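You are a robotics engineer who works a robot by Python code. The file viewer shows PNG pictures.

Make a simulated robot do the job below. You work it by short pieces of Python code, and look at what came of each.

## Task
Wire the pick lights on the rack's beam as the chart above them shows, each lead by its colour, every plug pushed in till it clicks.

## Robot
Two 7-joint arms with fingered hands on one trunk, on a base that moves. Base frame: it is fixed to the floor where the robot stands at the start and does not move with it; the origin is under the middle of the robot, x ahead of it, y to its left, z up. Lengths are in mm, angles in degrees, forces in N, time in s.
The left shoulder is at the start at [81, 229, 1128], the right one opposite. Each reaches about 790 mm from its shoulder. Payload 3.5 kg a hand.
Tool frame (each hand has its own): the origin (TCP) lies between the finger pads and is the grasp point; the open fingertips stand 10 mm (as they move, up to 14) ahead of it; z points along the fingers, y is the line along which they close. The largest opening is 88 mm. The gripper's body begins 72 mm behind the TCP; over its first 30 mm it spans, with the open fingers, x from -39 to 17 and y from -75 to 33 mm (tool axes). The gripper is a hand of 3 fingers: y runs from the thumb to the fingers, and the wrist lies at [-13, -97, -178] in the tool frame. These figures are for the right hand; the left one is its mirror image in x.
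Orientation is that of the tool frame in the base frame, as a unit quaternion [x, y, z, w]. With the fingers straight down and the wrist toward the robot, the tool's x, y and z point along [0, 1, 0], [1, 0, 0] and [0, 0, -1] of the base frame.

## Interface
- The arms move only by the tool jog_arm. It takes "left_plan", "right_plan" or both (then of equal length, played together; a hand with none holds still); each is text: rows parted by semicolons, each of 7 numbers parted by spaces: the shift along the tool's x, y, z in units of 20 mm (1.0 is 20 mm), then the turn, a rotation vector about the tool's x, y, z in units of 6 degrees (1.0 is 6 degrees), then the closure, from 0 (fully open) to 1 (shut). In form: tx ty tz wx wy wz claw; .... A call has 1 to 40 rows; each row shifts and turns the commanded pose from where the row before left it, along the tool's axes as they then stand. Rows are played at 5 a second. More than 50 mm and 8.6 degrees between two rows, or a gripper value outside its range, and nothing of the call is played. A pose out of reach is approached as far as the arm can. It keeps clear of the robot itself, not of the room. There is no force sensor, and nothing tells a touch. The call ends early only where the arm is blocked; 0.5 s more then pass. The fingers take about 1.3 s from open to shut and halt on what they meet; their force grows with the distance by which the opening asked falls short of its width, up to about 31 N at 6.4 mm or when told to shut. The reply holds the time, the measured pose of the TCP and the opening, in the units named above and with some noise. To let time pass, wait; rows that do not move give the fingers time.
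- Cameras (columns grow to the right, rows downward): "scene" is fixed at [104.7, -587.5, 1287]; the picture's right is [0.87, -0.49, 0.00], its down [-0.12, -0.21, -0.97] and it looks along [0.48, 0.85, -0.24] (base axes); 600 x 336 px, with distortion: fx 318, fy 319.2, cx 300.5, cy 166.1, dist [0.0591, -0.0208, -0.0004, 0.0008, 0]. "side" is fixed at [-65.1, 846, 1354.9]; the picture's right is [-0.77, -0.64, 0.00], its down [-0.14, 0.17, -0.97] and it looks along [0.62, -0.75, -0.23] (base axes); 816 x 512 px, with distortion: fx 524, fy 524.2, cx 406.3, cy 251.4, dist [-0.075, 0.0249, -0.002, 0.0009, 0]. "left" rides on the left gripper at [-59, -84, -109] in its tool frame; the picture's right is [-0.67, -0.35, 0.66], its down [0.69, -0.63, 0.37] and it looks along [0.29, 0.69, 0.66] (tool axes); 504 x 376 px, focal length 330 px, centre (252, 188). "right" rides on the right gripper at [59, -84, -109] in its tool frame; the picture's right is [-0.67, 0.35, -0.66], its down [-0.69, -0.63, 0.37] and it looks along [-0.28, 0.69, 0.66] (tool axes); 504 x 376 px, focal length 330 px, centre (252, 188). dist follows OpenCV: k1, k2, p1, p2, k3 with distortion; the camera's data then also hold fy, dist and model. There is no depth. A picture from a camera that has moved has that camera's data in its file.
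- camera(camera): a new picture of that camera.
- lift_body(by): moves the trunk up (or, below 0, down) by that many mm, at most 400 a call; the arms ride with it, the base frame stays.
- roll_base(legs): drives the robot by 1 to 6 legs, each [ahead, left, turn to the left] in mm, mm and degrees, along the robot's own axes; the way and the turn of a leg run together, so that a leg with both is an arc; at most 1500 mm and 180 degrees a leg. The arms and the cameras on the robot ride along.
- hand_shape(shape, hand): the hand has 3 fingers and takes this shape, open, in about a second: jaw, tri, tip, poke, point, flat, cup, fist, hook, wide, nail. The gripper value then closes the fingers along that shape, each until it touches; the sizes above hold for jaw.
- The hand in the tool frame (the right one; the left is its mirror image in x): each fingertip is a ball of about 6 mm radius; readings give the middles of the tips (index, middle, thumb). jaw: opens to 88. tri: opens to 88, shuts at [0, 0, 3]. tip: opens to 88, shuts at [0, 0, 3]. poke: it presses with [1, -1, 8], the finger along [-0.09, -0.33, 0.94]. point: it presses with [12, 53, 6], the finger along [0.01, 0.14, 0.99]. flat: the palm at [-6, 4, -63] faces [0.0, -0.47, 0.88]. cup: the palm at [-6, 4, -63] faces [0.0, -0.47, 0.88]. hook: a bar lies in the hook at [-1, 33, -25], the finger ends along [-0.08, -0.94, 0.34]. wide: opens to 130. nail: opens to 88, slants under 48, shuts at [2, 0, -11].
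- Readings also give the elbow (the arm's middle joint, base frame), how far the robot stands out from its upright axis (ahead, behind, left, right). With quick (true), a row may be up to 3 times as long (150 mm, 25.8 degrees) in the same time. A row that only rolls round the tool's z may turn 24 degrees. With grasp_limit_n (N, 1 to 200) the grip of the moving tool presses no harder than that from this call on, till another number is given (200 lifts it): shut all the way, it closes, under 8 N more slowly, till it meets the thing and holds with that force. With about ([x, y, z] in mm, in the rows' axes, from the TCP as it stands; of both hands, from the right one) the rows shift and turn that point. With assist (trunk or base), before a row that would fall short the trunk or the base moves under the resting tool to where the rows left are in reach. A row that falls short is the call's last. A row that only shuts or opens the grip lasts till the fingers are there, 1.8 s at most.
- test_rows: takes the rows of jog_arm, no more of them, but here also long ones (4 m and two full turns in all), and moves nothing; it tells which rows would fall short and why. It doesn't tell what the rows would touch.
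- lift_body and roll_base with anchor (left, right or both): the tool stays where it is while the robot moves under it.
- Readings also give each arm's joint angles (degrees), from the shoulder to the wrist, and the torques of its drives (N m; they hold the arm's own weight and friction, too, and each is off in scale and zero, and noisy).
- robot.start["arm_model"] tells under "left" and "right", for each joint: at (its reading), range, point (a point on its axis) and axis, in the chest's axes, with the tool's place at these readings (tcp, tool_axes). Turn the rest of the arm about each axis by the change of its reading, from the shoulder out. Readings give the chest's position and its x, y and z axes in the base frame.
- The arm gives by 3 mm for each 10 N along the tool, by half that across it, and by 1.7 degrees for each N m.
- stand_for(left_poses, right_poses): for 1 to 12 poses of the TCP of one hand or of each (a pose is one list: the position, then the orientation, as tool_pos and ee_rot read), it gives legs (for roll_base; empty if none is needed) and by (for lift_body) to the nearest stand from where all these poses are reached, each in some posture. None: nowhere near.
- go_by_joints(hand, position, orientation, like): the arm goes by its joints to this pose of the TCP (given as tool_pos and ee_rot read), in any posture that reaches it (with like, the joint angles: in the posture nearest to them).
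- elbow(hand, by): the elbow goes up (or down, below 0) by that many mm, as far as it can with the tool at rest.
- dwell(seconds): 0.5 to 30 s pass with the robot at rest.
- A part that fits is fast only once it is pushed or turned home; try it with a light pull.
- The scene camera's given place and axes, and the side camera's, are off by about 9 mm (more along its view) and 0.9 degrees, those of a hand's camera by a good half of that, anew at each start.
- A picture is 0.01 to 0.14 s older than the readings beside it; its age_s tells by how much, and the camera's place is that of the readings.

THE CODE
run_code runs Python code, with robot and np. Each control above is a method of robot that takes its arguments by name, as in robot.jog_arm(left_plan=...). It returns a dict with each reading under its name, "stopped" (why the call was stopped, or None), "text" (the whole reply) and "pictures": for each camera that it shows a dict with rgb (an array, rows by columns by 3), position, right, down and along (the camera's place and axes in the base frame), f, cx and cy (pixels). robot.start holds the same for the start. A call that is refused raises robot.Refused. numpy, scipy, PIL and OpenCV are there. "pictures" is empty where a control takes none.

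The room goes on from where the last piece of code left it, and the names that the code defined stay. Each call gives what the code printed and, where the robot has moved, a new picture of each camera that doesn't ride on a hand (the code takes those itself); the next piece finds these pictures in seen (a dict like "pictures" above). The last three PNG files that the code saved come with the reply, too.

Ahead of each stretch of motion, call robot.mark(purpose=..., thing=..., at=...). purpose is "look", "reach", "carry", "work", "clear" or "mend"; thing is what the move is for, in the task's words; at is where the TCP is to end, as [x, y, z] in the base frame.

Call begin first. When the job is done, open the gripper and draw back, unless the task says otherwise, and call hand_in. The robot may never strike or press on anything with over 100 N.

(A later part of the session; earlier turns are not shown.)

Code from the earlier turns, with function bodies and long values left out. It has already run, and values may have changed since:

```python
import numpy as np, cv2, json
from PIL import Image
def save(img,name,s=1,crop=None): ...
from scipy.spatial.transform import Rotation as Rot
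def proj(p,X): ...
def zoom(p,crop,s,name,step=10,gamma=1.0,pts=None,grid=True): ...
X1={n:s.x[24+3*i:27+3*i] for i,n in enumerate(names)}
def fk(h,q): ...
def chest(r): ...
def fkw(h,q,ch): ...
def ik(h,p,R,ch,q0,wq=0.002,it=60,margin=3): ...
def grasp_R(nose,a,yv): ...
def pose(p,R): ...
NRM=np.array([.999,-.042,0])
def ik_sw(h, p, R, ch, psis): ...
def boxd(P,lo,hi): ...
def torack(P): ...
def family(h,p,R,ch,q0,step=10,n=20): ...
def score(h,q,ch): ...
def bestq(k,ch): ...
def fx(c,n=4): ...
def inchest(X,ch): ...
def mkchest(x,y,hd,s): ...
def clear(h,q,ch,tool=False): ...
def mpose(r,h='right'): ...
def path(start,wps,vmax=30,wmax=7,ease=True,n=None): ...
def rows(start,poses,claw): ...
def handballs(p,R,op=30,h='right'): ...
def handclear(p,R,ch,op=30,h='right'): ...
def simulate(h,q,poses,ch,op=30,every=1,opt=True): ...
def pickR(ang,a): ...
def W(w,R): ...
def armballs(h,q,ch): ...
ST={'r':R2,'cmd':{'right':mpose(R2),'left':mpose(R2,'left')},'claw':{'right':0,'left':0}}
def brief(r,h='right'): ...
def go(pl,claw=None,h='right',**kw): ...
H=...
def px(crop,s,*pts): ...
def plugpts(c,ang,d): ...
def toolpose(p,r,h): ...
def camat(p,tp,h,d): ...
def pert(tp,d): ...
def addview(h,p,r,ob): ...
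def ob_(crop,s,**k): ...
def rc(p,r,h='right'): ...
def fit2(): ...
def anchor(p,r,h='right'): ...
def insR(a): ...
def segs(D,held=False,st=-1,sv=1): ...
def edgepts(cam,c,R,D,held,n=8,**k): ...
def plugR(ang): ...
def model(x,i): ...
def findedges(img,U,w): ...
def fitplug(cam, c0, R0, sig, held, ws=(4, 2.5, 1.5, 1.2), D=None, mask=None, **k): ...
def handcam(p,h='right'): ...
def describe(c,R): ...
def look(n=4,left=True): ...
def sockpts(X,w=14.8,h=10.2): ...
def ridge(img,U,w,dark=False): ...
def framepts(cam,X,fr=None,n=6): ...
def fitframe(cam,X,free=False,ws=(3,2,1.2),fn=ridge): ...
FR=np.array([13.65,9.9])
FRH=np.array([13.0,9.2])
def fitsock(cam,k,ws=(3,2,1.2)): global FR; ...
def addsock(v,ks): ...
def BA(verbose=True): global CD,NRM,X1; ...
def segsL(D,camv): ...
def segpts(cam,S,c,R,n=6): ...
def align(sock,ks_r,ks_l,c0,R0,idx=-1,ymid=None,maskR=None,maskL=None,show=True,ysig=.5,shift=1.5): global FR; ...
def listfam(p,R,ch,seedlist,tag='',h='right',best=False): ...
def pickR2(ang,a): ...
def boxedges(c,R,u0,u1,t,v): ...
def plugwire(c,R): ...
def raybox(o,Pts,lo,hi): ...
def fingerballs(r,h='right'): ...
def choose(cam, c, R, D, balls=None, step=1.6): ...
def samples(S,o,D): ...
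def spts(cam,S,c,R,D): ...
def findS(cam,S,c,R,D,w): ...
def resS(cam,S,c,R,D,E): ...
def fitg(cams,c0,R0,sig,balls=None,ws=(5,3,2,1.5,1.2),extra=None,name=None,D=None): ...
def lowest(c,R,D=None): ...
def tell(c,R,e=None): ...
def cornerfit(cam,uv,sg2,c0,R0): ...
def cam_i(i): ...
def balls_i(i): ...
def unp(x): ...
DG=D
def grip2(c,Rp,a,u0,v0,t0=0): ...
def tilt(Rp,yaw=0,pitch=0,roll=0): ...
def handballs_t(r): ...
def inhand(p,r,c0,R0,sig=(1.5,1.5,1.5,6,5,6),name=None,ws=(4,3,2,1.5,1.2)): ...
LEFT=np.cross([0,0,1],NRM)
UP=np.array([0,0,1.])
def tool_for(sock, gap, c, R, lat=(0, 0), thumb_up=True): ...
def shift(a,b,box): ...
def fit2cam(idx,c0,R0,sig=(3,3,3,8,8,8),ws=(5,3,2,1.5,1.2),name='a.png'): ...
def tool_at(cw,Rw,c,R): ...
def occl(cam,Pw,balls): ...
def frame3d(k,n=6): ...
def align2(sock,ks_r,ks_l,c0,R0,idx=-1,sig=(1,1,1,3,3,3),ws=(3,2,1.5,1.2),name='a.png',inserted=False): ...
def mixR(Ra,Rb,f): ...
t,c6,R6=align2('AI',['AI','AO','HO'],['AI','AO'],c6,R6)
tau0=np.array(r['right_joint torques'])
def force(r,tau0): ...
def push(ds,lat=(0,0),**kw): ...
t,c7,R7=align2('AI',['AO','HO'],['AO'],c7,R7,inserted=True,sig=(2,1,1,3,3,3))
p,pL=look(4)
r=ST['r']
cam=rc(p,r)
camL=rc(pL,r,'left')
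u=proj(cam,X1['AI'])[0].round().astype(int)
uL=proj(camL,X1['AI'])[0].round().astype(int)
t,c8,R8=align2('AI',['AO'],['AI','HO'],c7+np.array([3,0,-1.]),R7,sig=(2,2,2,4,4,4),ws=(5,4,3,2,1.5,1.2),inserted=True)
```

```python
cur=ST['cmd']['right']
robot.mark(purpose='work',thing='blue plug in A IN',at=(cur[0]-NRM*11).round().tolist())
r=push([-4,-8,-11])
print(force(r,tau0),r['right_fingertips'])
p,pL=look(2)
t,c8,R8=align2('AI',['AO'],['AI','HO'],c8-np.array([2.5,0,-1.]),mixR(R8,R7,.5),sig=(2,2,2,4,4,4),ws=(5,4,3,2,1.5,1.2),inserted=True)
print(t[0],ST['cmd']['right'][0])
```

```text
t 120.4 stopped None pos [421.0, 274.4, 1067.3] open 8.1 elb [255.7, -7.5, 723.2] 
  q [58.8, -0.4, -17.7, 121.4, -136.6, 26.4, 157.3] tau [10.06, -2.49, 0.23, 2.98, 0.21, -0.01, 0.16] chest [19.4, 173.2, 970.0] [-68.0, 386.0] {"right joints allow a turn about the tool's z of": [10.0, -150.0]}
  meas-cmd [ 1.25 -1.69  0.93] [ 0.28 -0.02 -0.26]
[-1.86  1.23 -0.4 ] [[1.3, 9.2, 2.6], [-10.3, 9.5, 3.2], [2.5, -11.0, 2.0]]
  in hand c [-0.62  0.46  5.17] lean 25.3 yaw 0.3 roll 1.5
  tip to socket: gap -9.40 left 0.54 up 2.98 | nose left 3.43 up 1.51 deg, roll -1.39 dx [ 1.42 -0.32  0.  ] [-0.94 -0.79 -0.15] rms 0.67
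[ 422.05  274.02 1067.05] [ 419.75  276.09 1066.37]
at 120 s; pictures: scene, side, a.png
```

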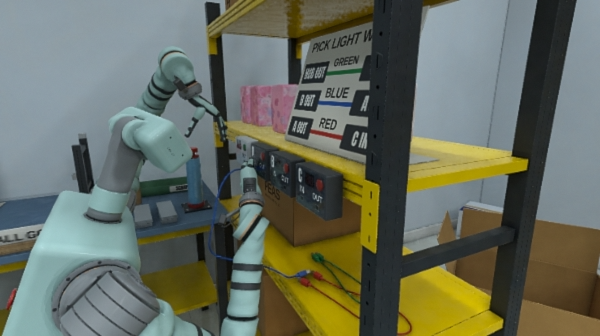

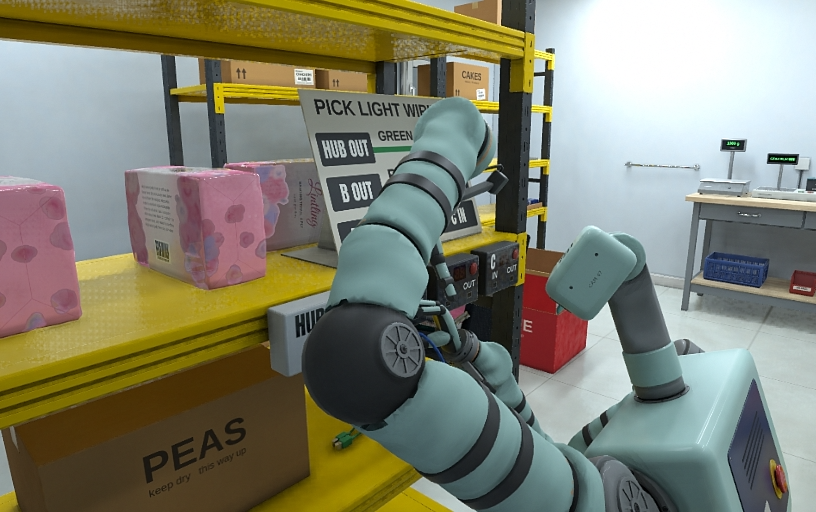

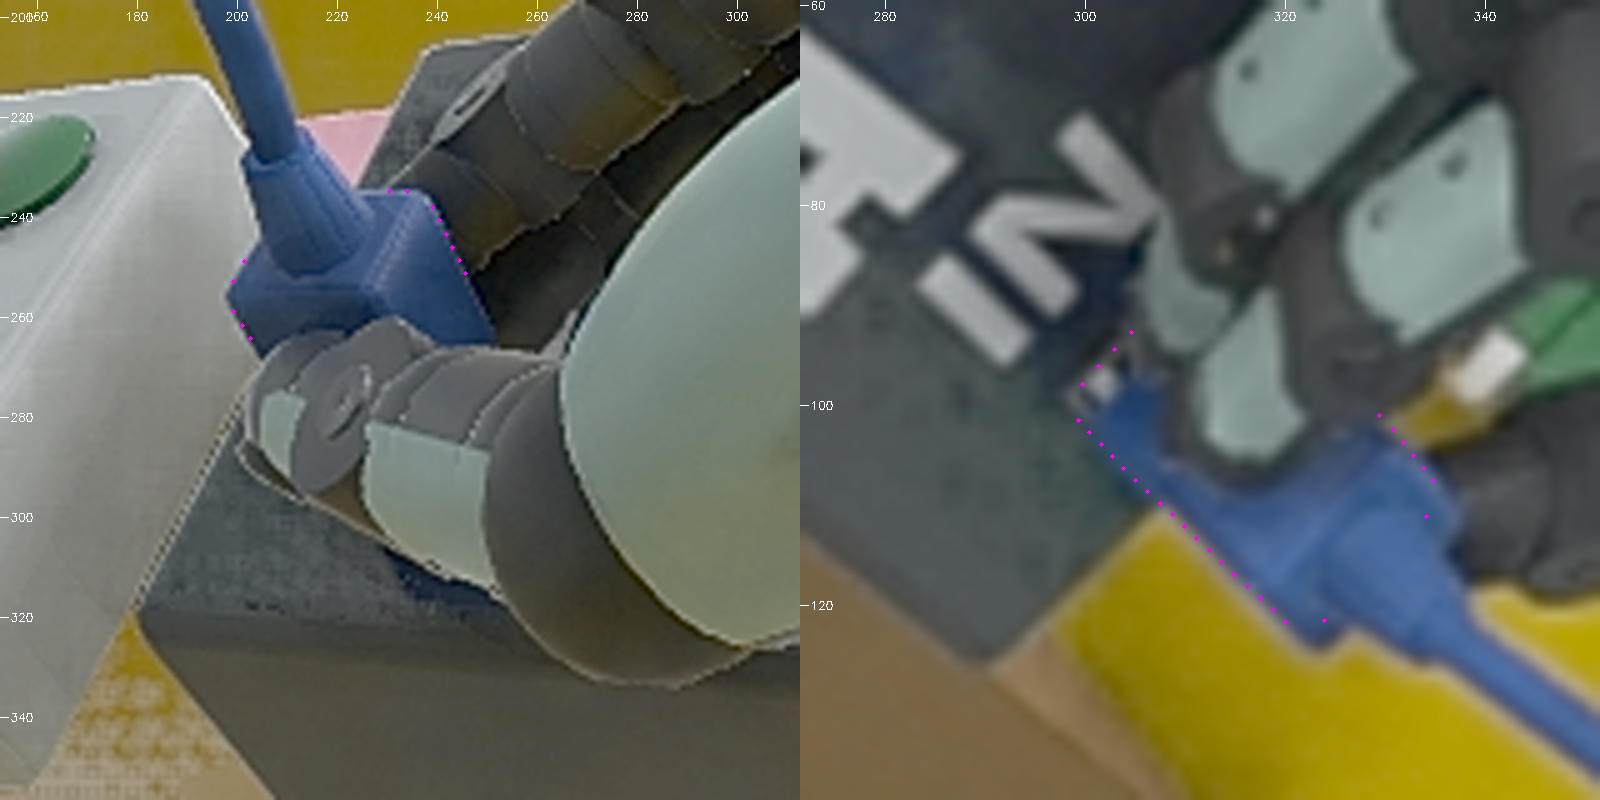

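```python
print(len(H))
for i in range(-8,0):
    p,r,pL=H[i];print(i,r['time'],r['right_tool_pos'],toolpose(p,r,'right')[0],force(r,tau0),r['right_fingertips'],r['right_opening'],pL is not None)
ims=[zoom(H[i][2],(285,80,350,140),7,None,step=10,gamma=.6) for i in range(-6,0)]
Image.fromarray(np.vstack([np.hstack(ims[:3]),np.hstack(ims[3:])])).save('a.png')
ims=[zoom(H[i][0],(180,205,280,305),5,None,step=20,gamma=.6) for i in range(-6,0)]
Image.fromarray(np.vstack([np.hstack(ims[:3]),np.hstack(ims[3:])])).save('b.png')
```

```text
34
-8 107.9 [479.9, 214.5, 828.6] [479.48 214.77 829.14] [ -2.64 -13.33   9.59] [[5.1, 9.0, 4.5], [-9.2, 8.4, 2.7], [0.4, -12.5, 2.2]] 8.4 False
-7 111.8 [389.0, 278.0, 1066.3] [ 389.33  277.57 1065.9 ] [-0.46 -0.34  0.08] [[4.6, 10.4, 3.9], [-9.9, 10.0, 3.0], [0.4, -12.5, 2.2]] 8.2 True
-6 114.4 [406.4, 277.1, 1068.1] [ 407.33  276.94 1067.03] [0. 0. 0.] [[3.9, 9.3, 3.4], [-9.9, 10.0, 3.0], [0.4, -12.5, 2.2]] 8.2 True
-5 116.1 [414.7, 276.3, 1066.4] [ 414.81  276.81 1066.48] [ 3.17 -0.18 -0.13] [[4.5, 8.6, 2.8], [-9.1, 9.5, 2.6], [0.4, -12.5, 2.2]] 8.3 True
-4 117.2 [419.4, 274.6, 1066.9] [ 418.39  274.94 1066.01] [ 6.99 -0.92 -0.68] [[5.6, 9.1, 3.7], [-9.4, 8.7, 2.6], [1.4, -11.4, 1.6]] 8.7 True
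-3 118.2 [425.3, 274.3, 1067.6] [ 424.98  274.38 1067.93] [18.06  1.58  3.48] [[6.8, 9.4, 2.5], [-10.0, 9.1, 1.7], [3.2, -11.1, 1.5]] 8.7 True
-2 118.2 [425.3, 274.3, 1067.6] [ 425.09  274.47 1067.62] [18.06  1.58  3.48] [[6.8, 9.4, 2.5], [-10.0, 9.1, 1.7], [3.2, -11.1, 1.5]] 8.7 True
-1 120.4 [421.0, 274.4, 1067.3] [ 420.62  274.35 1067.05] [-1.86  1.23 -0.4 ] [[1.3, 9.2, 2.6], [-10.3, 9.5, 3.2], [2.5, -11.0, 2.0]] 8.1 True
at 120 s; pictures: a.png, b.png
```

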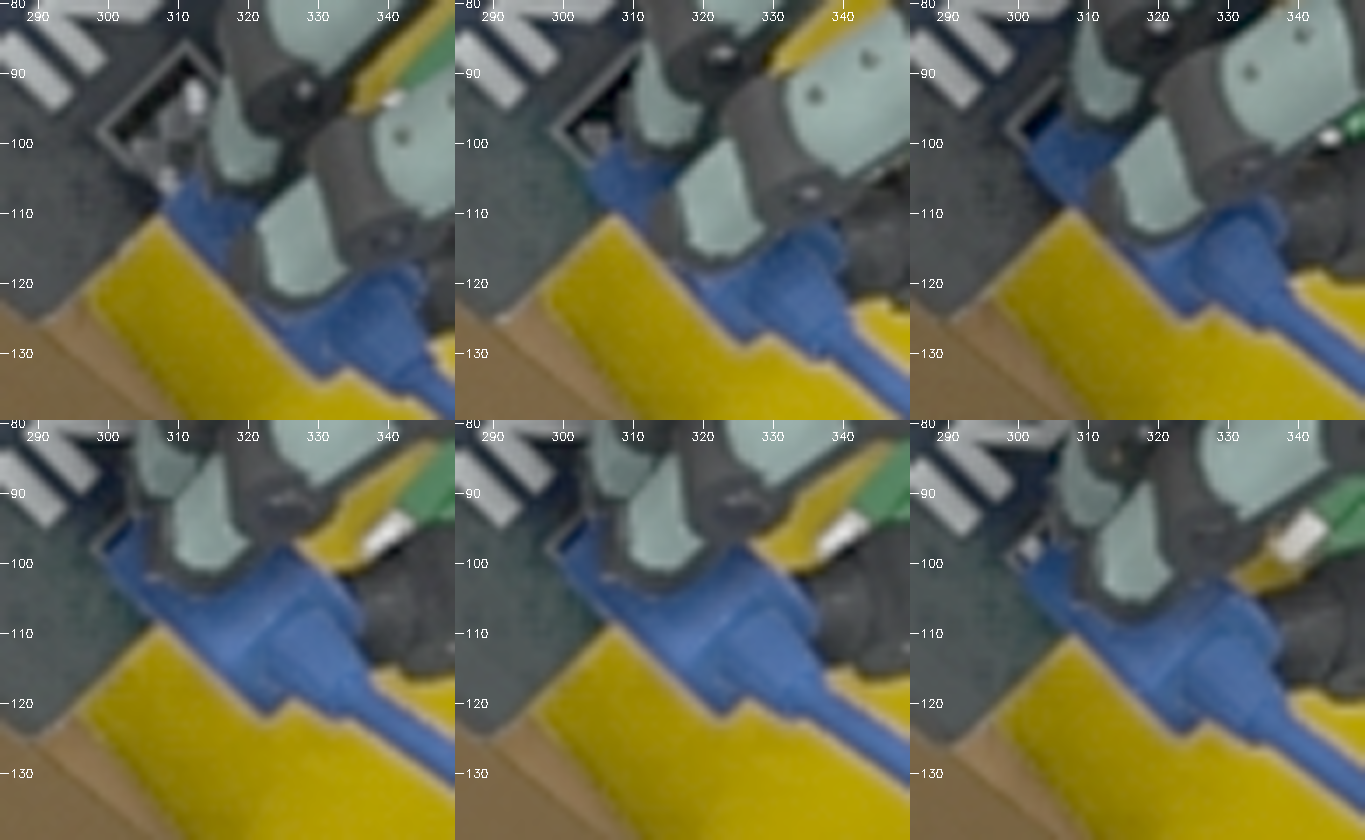

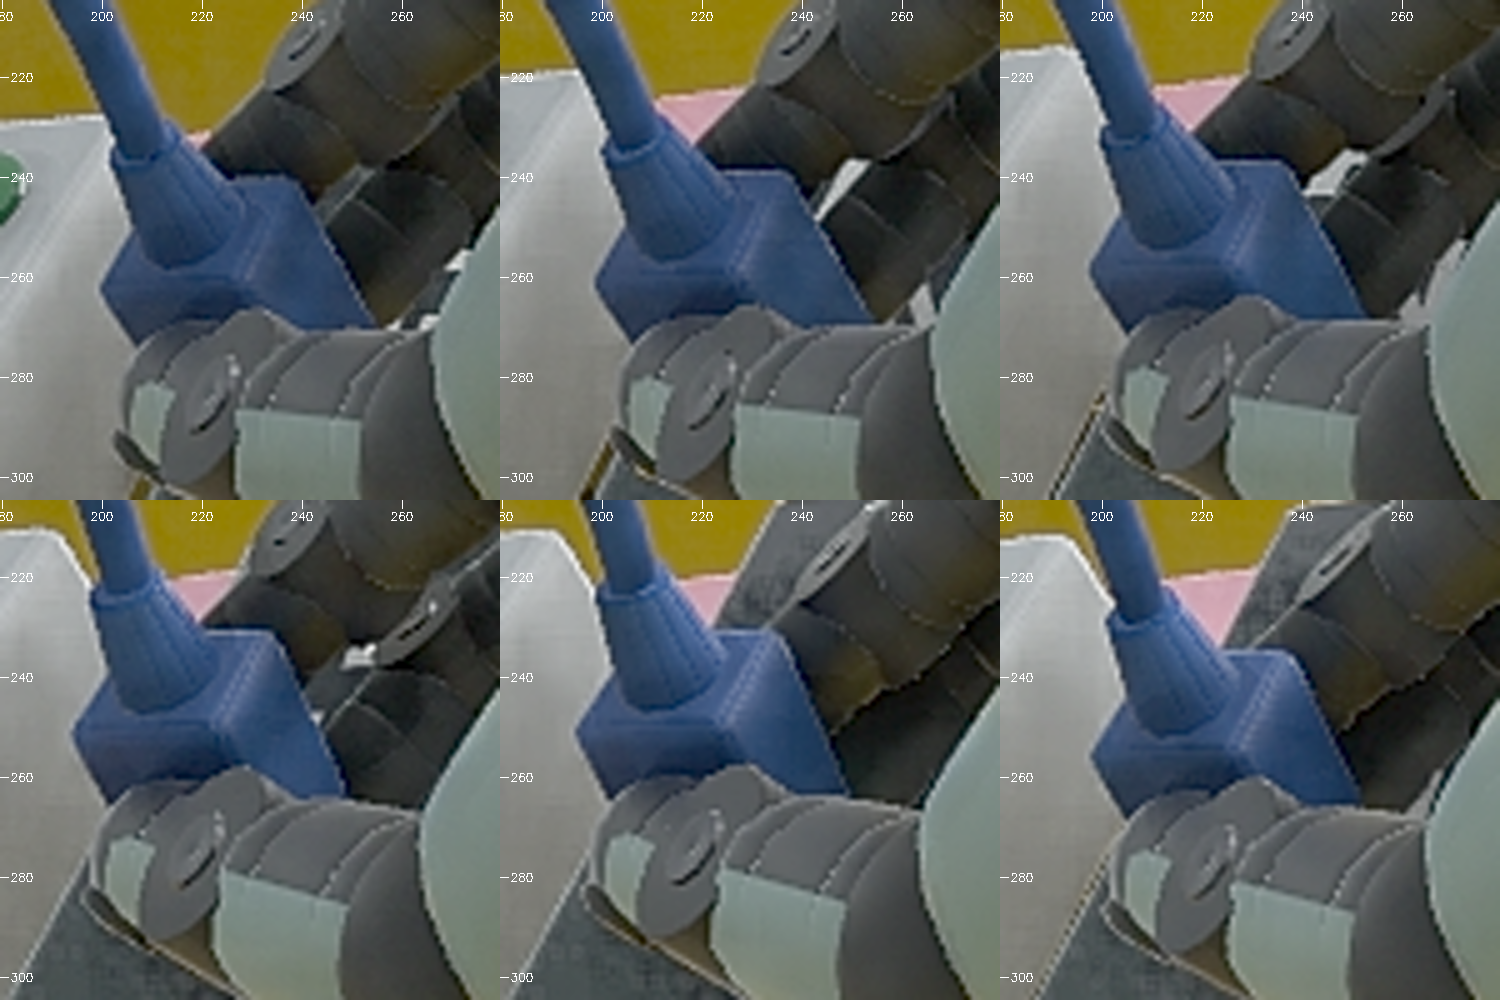

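```python
def sockR(thumb_up=False):
    return np.array([NRM,UP*(1 if thumb_up else -1),-LEFT]).T
def sockc(sock,gap): return X1[sock]-NRM*(gap+DG[0]/2+DG[6])
tg=grip2(sockc('AI',-6.3),sockR(),22,-20.5,0.0,0)
cur=ST['cmd']['right']
print(tg[0],cur[0],np.degrees(Rot.from_matrix(tg[1]@cur[1].T).as_rotvec()))
print((np.array([[5,9,3],[-9,9,3],[0,-10,2.6]])@tg[1].T+tg[0]-sockc('AI',-6.3))@sockR())
print(cur[0]+cur[1]@np.array([0,-1.15,3]),tg[0]+tg[1]@np.array([0,-.5,3]))
```

```text
[ 401.01  277.61 1065.46] [ 419.75  276.09 1066.37] [-2.63  1.1  -0.48]
[[-24.01  -9.    -1.87]
 [-11.03  -9.     3.37]
 [-19.53  10.     0.37]]
[ 420.98  278.88 1065.37] [ 402.25  280.34 1064.96]
at 120 s; pictures: none, as the robot has not moved
```

```python
robot.mark(purpose='reach',thing='collar of the blue plug in A IN',at=tg[0].round().tolist())
pl=[cur]+path(cur,[tg],n=3)
r=go(pl,0.75)
p,pL=look(3)
print(force(r,tau0),r['right_fingertips'],toolpose(p,r,'right')[0])
Image.fromarray(np.hstack([zoom(p,(170,195,310,335),5,None,step=20,gamma=.6),zoom(pL,(285,80,355,150),10,None,step=10,gamma=.6)])).save('b.png')
```

```text
t 122.4 stopped None pos [401.4, 277.3, 1066.0] open 22.8 elb [247.9, -0.6, 723.7] 
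  q [57.9, -1.9, -18.6, 126.0, -148.2, 33.5, 163.5] tau [9.39, -2.3, 0.97, 2.51, 0.17, -0.4, 0.0] chest [17.9, 171.9, 971.3] [-68.0, 386.0] {"right joints allow a turn about the tool's z of": [10.0, -150.0]}
  meas-cmd [ 0.39 -0.31  0.54] [ 0.1   0.06 -0.36]
[0.34 0.76 0.57] [[5.0, 16.4, 3.0], [-9.7, 16.8, 4.0], [0.3, -17.9, 1.7]] [ 401.67  277.55 1064.91]
at 122 s; pictures: scene, side, b.png
```

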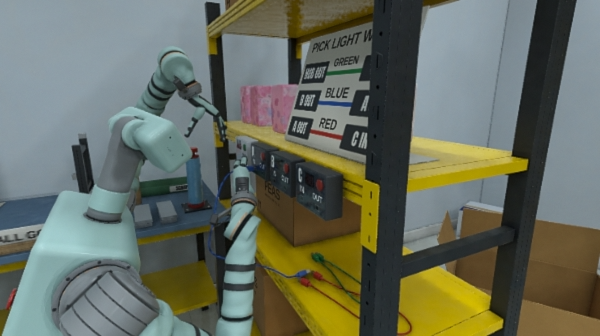

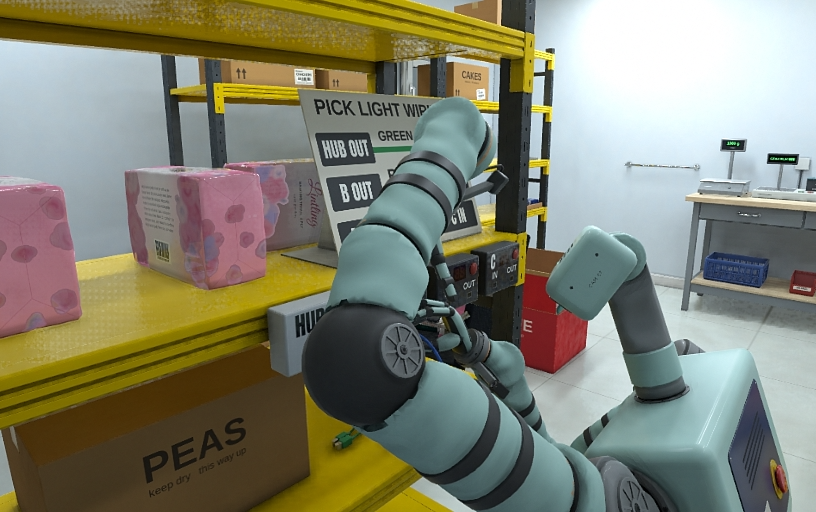

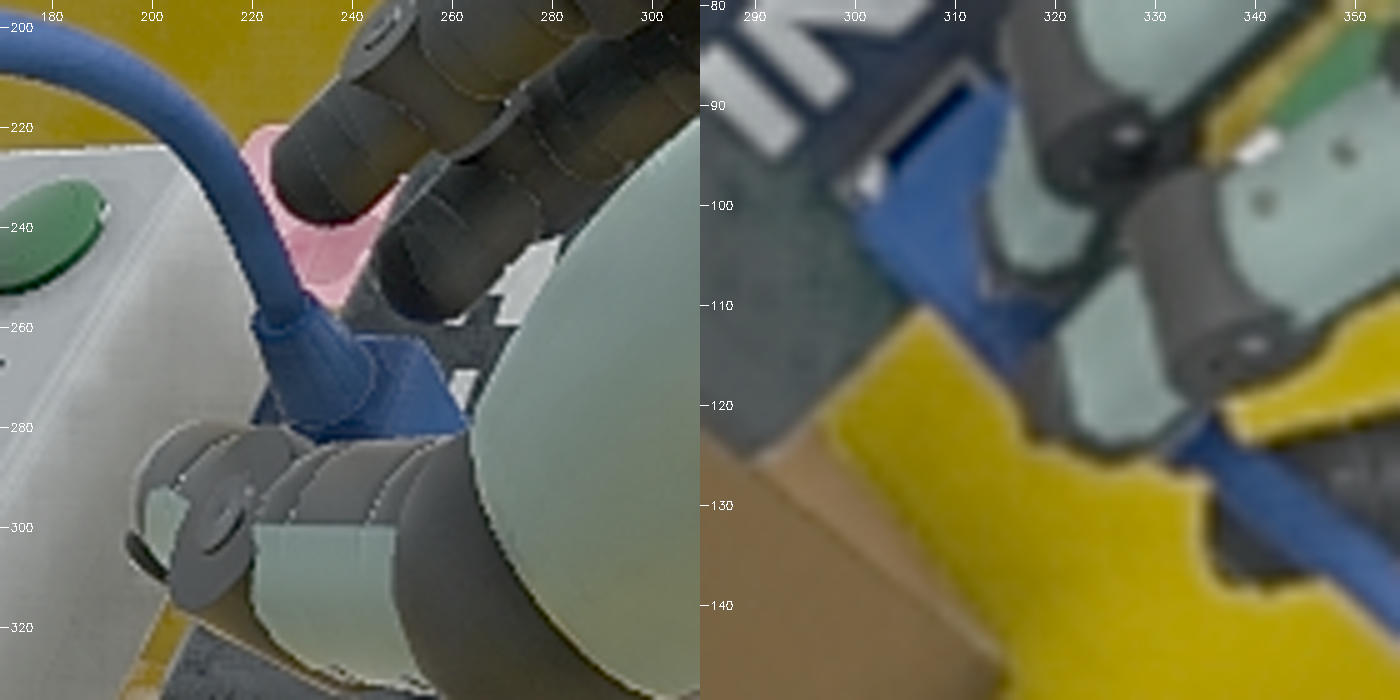

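```python
def rel(sock,gap,idx=-1,thumb_up=False):
    p,r,pL=H[idx];tp=toolpose(p,r,'right');return tp[1].T@(sockc(sock,gap)-tp[0]),tp[1].T@sockR(thumb_up)
c0,R0=rel('AI',-6.0)
print(np.linalg.det(R0),np.linalg.det(R7))
t,c8,R8=align2('AI',['AO'],['AI','HO'],c0,R0,sig=(2,2,2,4,4,4),ws=(4,3,2,1.5,1.2),inserted=True)
ft=np.array(ST['r']['right_fingertips']);print(((ft-c8)@R8).round(1))
```

```text
-1.0000000000000013 -1.0
  in hand c [-17.68   0.5   10.48] lean 22.8 yaw 0.8 roll 0.4
  tip to socket: gap -7.69 left 0.48 up 0.65 | nose left 0.47 up 0.72 deg, roll 0.27 dx [0.9  0.09 0.4 ] [-0.02 -0.88 -0.23] rms 0.41
[[-23.6 -16.2  -1.8]
 [ -9.6 -16.4   3. ]
 [-20.2  18.1   1. ]]
at 122 s; pictures: a.png
```

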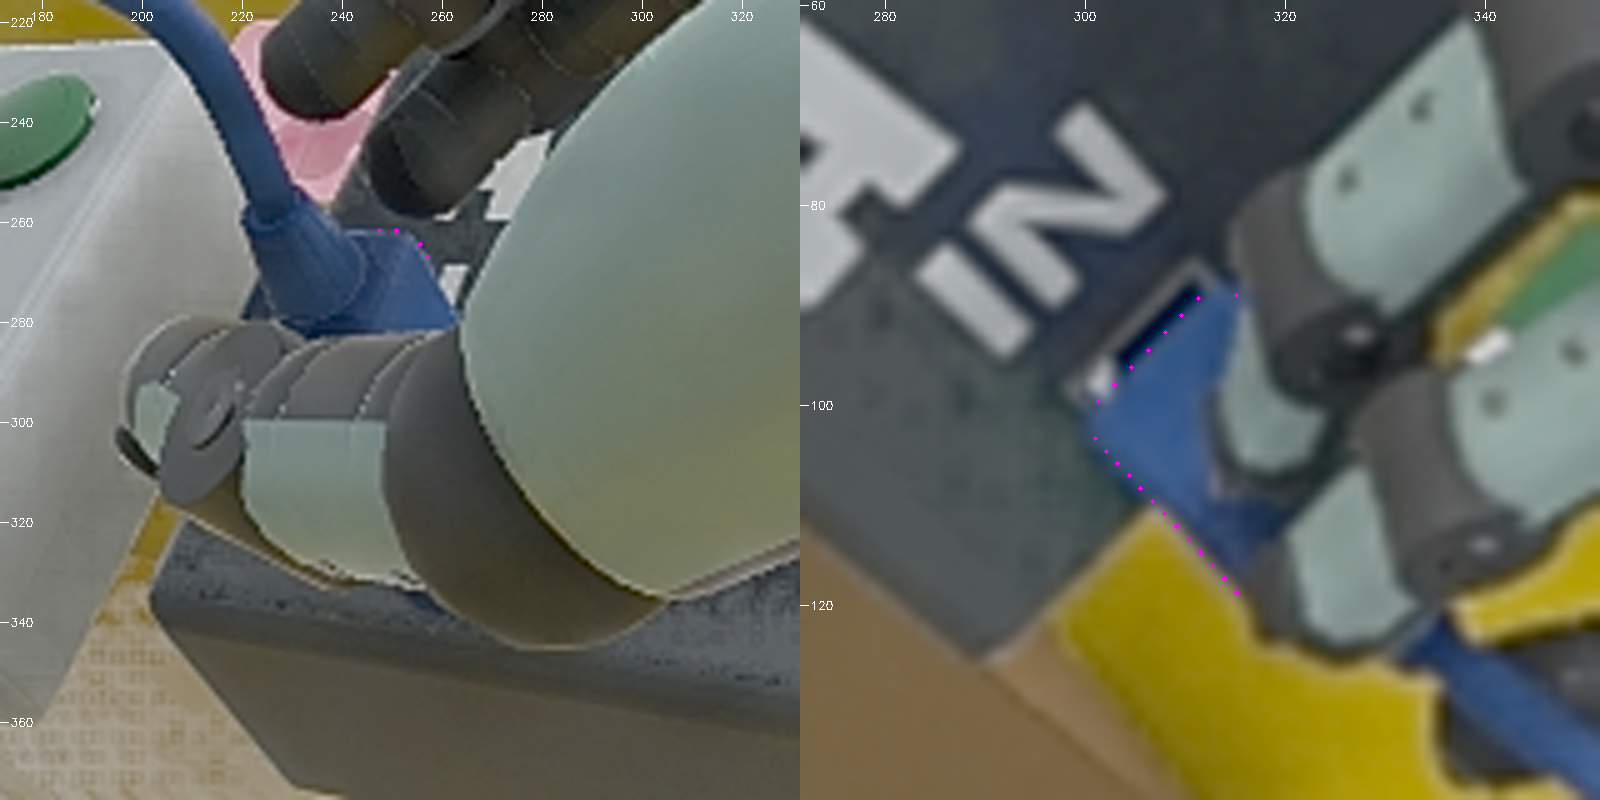

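```python
cur=ST['cmd']['right']
robot.mark(purpose='work',thing='blue plug into A IN',at=(cur[0]+NRM*10).round().tolist())
r=go([cur],1,grasp_limit_n=20)
print(force(r,tau0),r['right_fingertips'])
def show(name='b.png',sock='AI'):
    p,r,pL=H[-1];cam=rc(p,r);u=proj(cam,X1[sock]-NRM*18)[0].round().astype(int);u=np.clip(u,70,[434,306]);out=[zoom(p,(u[0]-70,u[1]-70,u[0]+70,u[1]+70),5,None,step=20,gamma=.6)]
    if pL is not None:
        u=proj(rc(pL,r,'left'),X1[sock]-NRM*18)[0].round().astype(int);u=np.clip(u,35,[469,341]);out.append(zoom(pL,(u[0]-35,u[1]-35,u[0]+35,u[1]+35),10,None,step=10,gamma=.6))
    Image.fromarray(np.hstack(out)).save(name)
look(1);show('a.png')
r=push([4,8,11,13],lat=(.7,.5))
print(force(r,tau0),r['right_fingertips'])
look(1);show('b.png')
```

```text
t 123.7 stopped None pos [401.5, 276.3, 1067.5] open 5.0 elb [247.9, -0.6, 723.7] 
  q [57.9, -2.0, -18.6, 126.1, -148.2, 33.7, 163.4] tau [8.76, -1.14, 0.9, 2.27, 0.05, -0.19, 0.03] chest [17.8, 171.9, 971.3] [-68.0, 386.0] {"right joints allow a turn about the tool's z of": [10.0, -150.0]}
  meas-cmd [ 0.49 -1.31  2.04] [ 0.16 -0.03 -0.1 ]
[-0.2  -1.11 -2.13] [[6.6, 3.3, 3.7], [-8.3, 9.7, 4.0], [-0.5, -9.0, 2.5]]
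t 125.4 stopped None pos [407.8, 277.2, 1068.1] open 3.7 elb [252.0, -2.6, 723.2] 
  q [58.7, -1.5, -17.4, 124.1, -144.1, 32.9, 160.7] tau [6.26, 1.2, 5.42, -3.19, -1.72, -0.74, -0.39] chest [15.1, 172.9, 971.0] [-68.0, 386.0] {"right joints allow a turn about the tool's z of": [10.0, -20.0]}
  meas-cmd [-6.23 -0.56  2.14] [ 0.2  -0.21  0.07]
[15.49  0.7  -1.38] [[6.3, 0.7, 1.2], [-11.5, 9.0, 4.2], [1.1, -7.9, 1.2]]
at 125 s; pictures: scene, side, a.png, b.png
```

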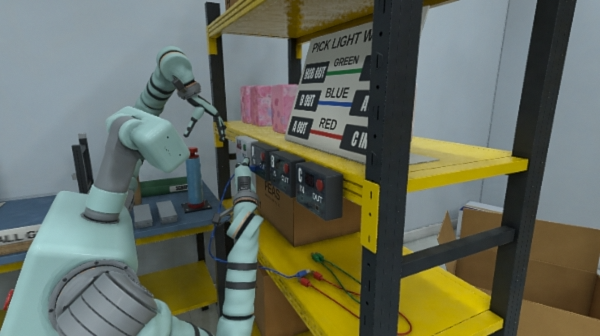

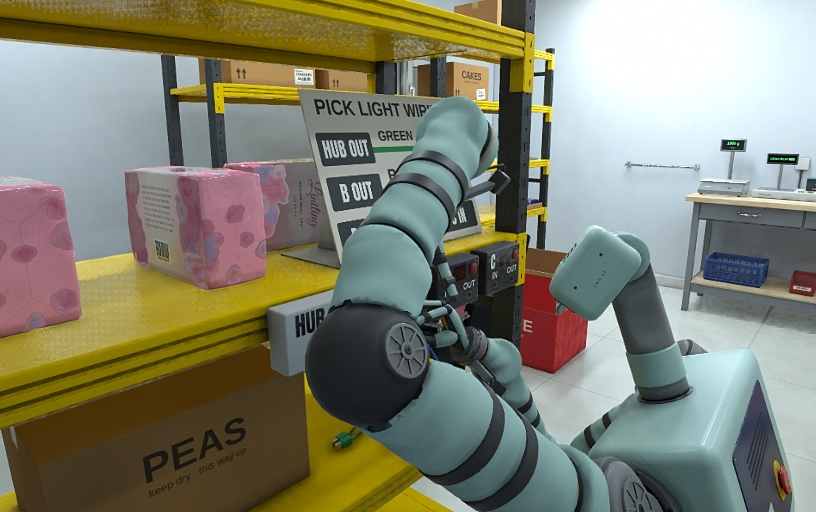

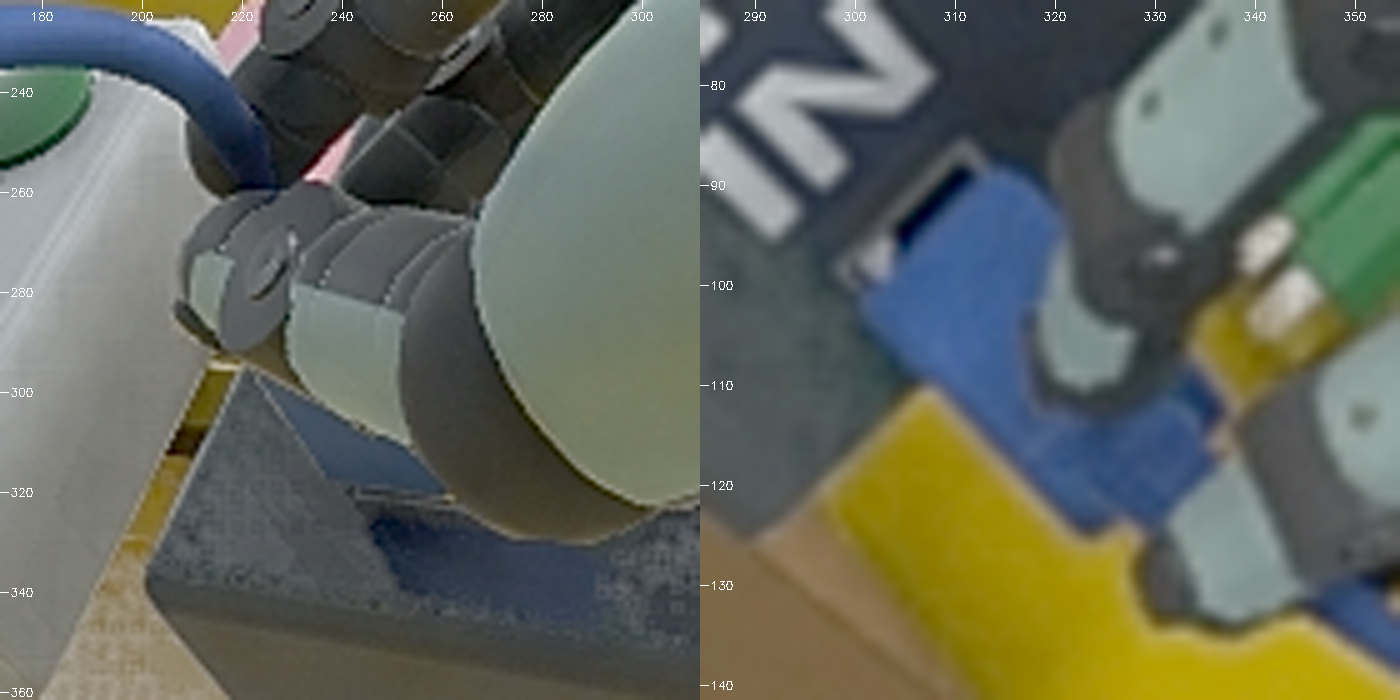

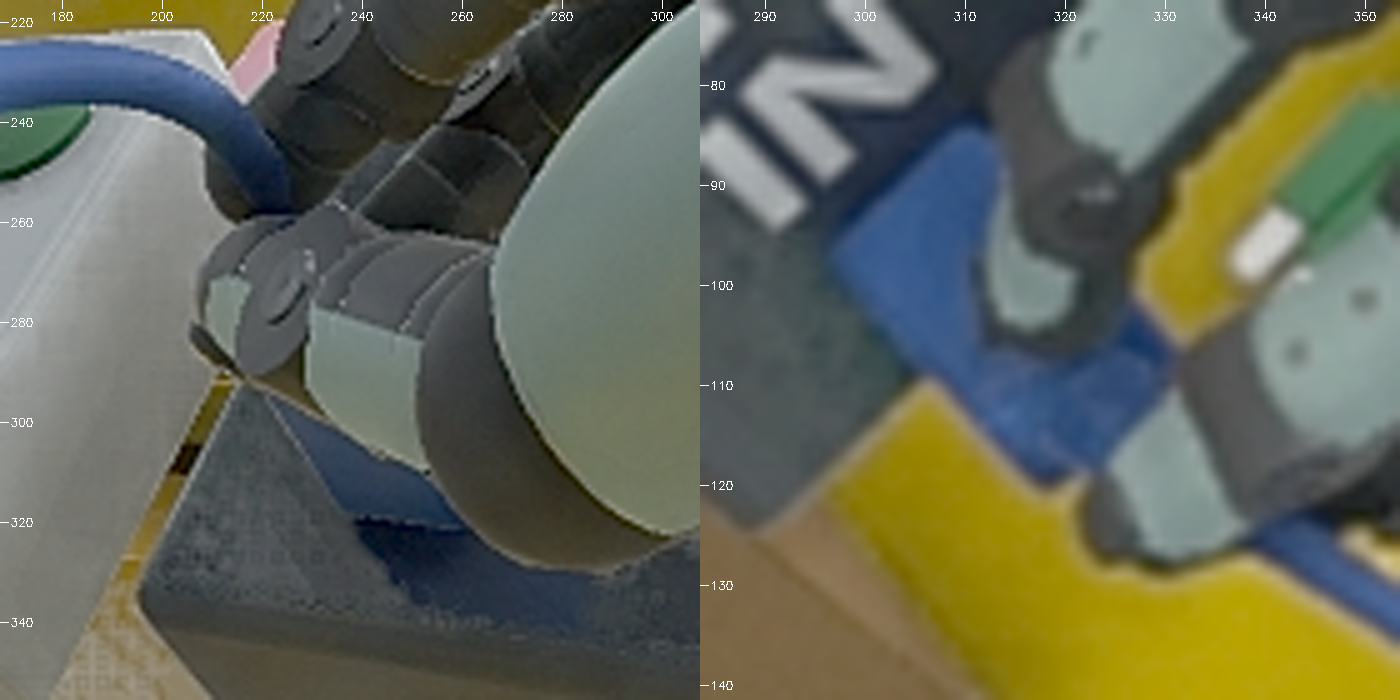

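```python
look(4)
def depth(sock,gap0,idx=-1,ksr=[],ksl=[],name='a.png',thumb_up=False):
    c0,R0=rel(sock,gap0,idx,thumb_up)
    p,r,pL=H[idx]
    cams=[rc(p,r)]+([rc(pL,r,'left')] if pL is not None else [])
    c,R,e=fitg(cams,sockc(sock,gap0),sockR(thumb_up),np.array([3,1,1,2,2,2]),balls=balls_i(idx),ws=(3,2,1.5,1.2),name=name)
    d=c+R[:,0]*(DG[0]/2+DG[6])-X1[sock];print('gap %.2f left %.2f up %.2f'%(-d@NRM,d@LEFT,d[2]),e)
def wire(sock,gap,idx=-1,name='b.png'):
    p,r,pL=H[idx];out=[]
    Wp=boxedges(sockc(sock,gap),sockR(),-DG[0]/2,DG[0]/2,DG[1]/2,DG[2]/2)
    for cam,half in [(rc(p,r),70)]+([(rc(pL,r,'left'),35)] if pL is not None else []):
        u=proj(cam,X1[sock]-NRM*15)[0].round().astype(int);u=np.clip(u,half,[504-half,376-half])
        out.append(zoom(cam,(u[0]-half,u[1]-half,u[0]+half,u[1]+half),350//half,None,step=20,gamma=.6,pts=proj(cam,Wp)))
    Image.fromarray(np.hstack(out)).save(name)
wire('AI',-12.2)
t,c8,R8=align2('AI',['AO'],['HO'],*rel('AI',-12),sig=(2,2,2,3,3,3),ws=(3,2,1.5,1.2),inserted=True)
```

```text
in hand c [-18.26  -2.02  10.57] lean 21.1 yaw 0.6 roll 0.2
  tip to socket: gap -13.01 left -0.28 up 0.51 | nose left -0.79 up 0.88 deg, roll 0.01 dx [ 0.1   0.47 -0.28] [ 0.01 -0.04 -0.06] rms 0.34
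at 125 s; pictures: b.png, a.png
```

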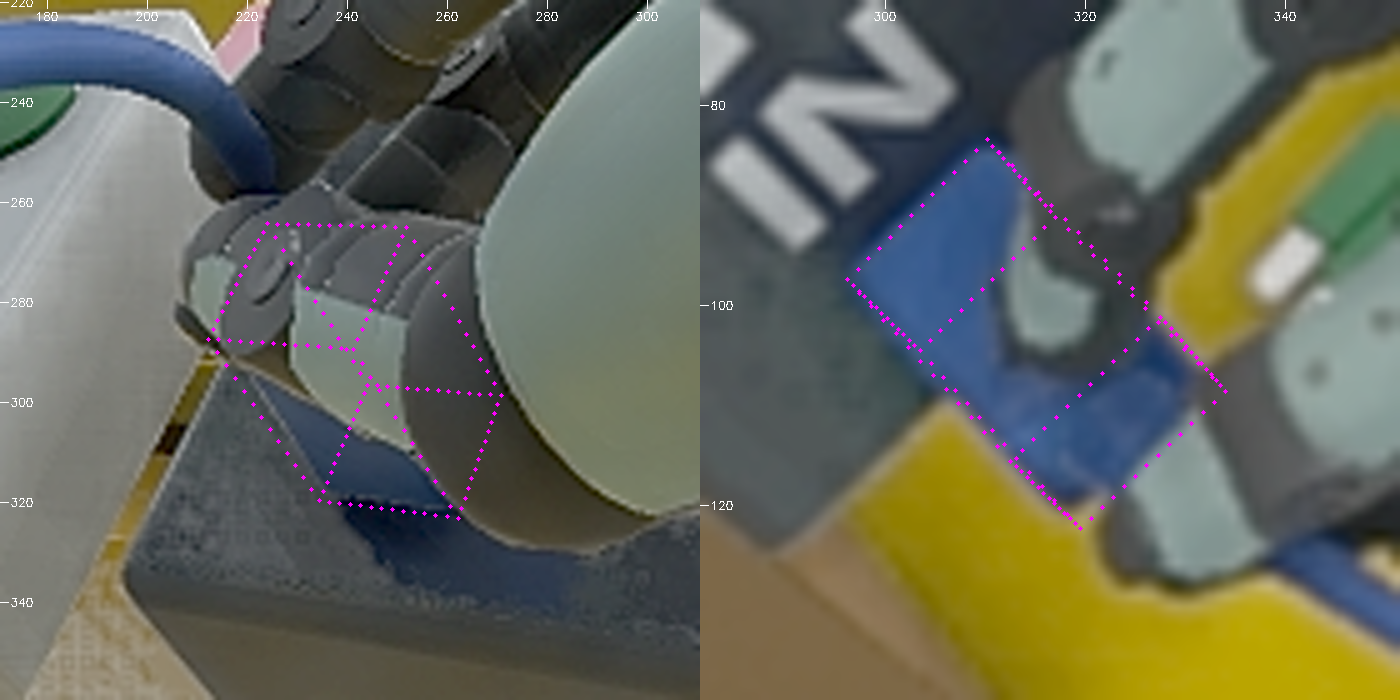

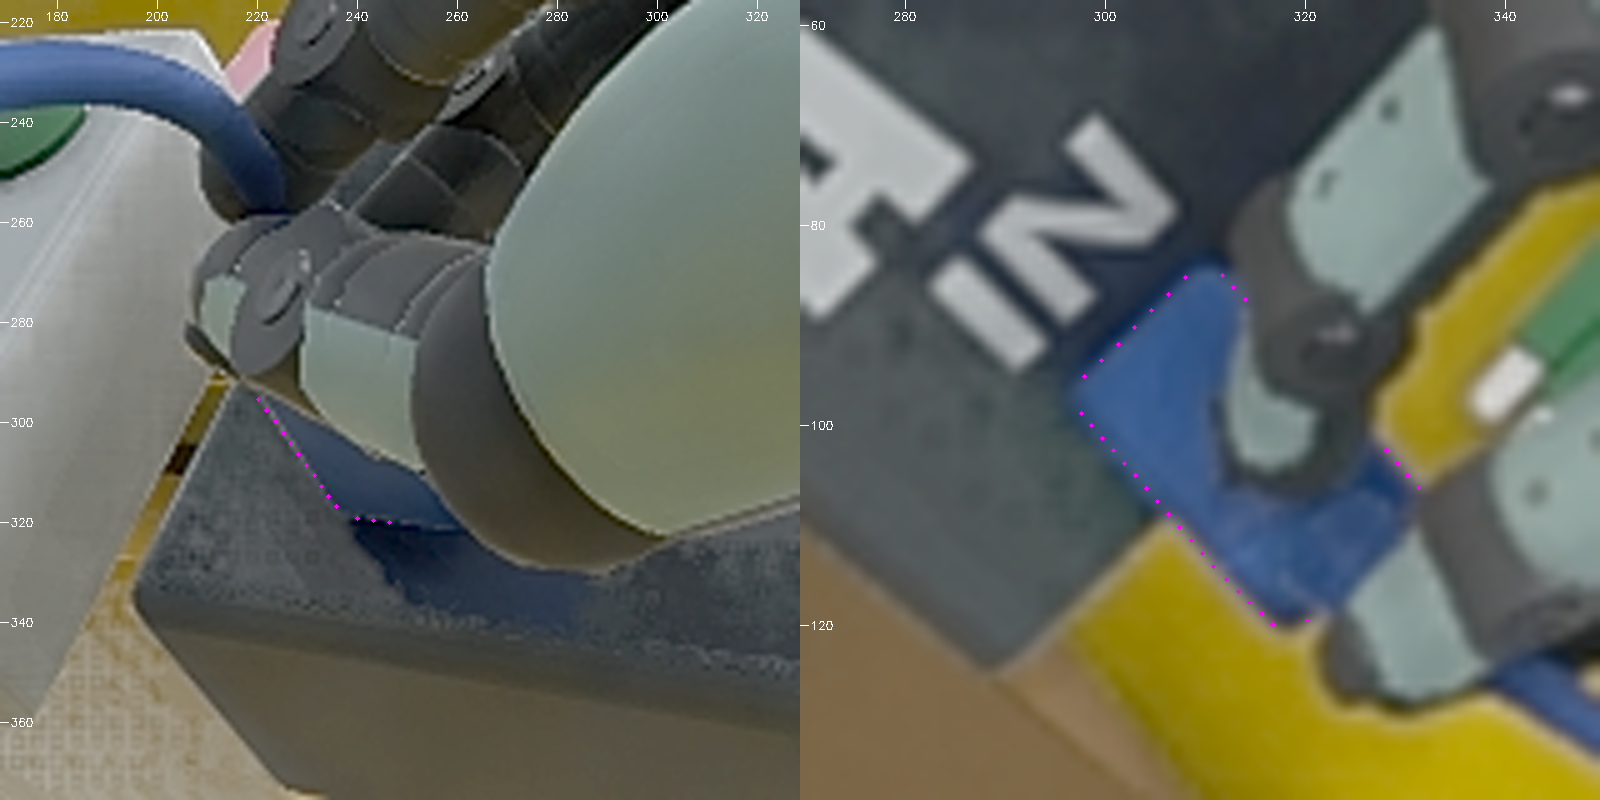

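```python
cur=ST['cmd']['right']
robot.mark(purpose='work',thing='light pull on the blue plug in A IN',at=(cur[0]-NRM*12).round().tolist())
r=push([-4,-9,-12.5])
print(force(r,tau0),r['right_fingertips'])
look(1);show('a.png')
print(shift(H[-2][2],H[-1][2],(292,82,312,108)))
```

```text
t 126.3 stopped None pos [405.9, 277.6, 1067.5] open 3.4 elb [250.2, -3.5, 720.7] 
  q [58.5, -1.6, -18.6, 125.8, -148.7, 33.4, 164.2] tau [9.96, -2.87, -1.35, 3.54, 0.66, 0.26, 0.29] chest [20.7, 172.5, 969.8] [-68.0, 386.0] {"right joints allow a turn about the tool's z of": [10.0, -150.0]}
  meas-cmd [ 4.36 -0.69  1.54] [ 0.08 -0.02 -0.44]
[-5.36  1.91 -1.73] [[6.3, 0.7, 1.2], [-11.5, 9.0, 4.2], [1.1, -7.9, 1.2]]
[1.27 2.  ]
at 126 s; pictures: scene, side, a.png
```

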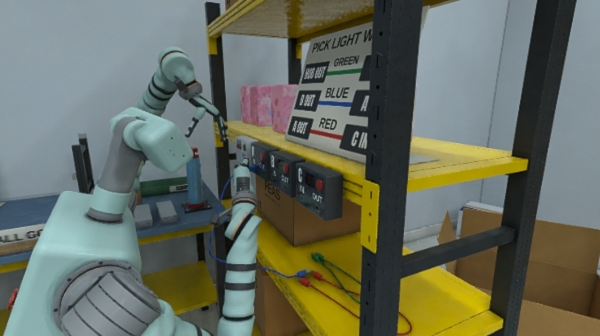

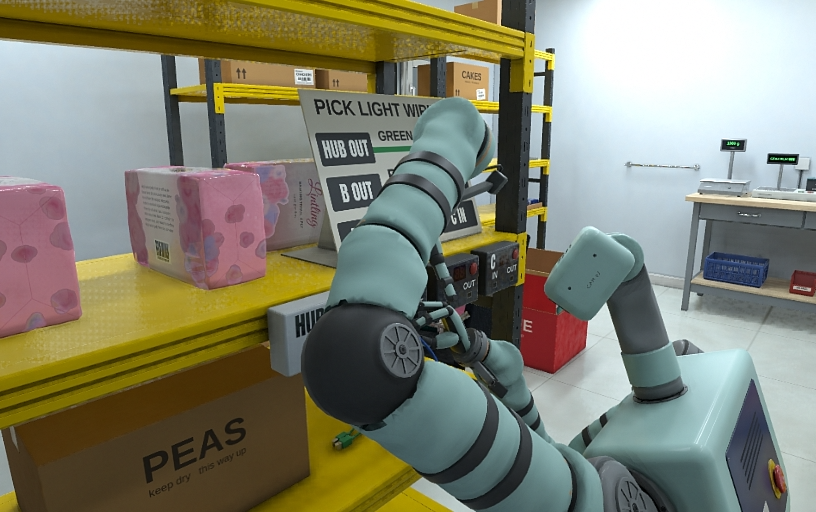

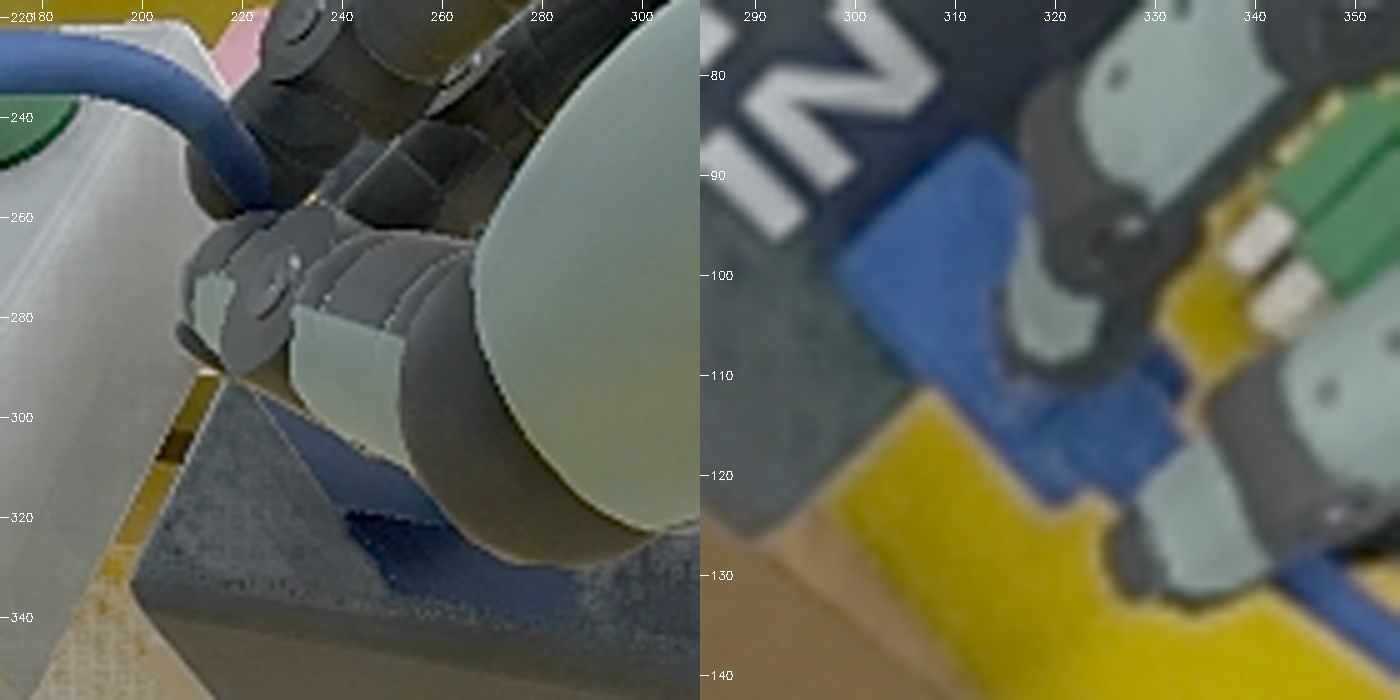

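```python
look(3)
a,b=H[-3][2],H[-1][2]
print('plug',shift(a,b,(294,86,306,106)),'label',shift(a,b,(255,55,296,92)))
t,c8,R8=align2('AI',['AO'],['HO'],*rel('AI',-12),sig=(2,2,2,3,3,3),ws=(3,2,1.5,1.2),inserted=True,name=None)
save(H[-1][2]['rgb'],'a.png',2)
S=fx('scene',4);save(S['rgb'],'b.png',4,(170,110,430,336))
```

```text
plug [1.15 1.92] label [1.06 2.04]
  in hand c [-19.43  -1.    10.81] lean 21.3 yaw -0.0 roll -0.8
  tip to socket: gap -12.38 left -0.81 up -0.48 | nose left -1.21 up 0.00 deg, roll -0.89 dx [-0.04 -0.54 -1.  ] [-0.02 -1.03 -0.17] rms 0.39
at 126 s; pictures: a.png, b.png
```

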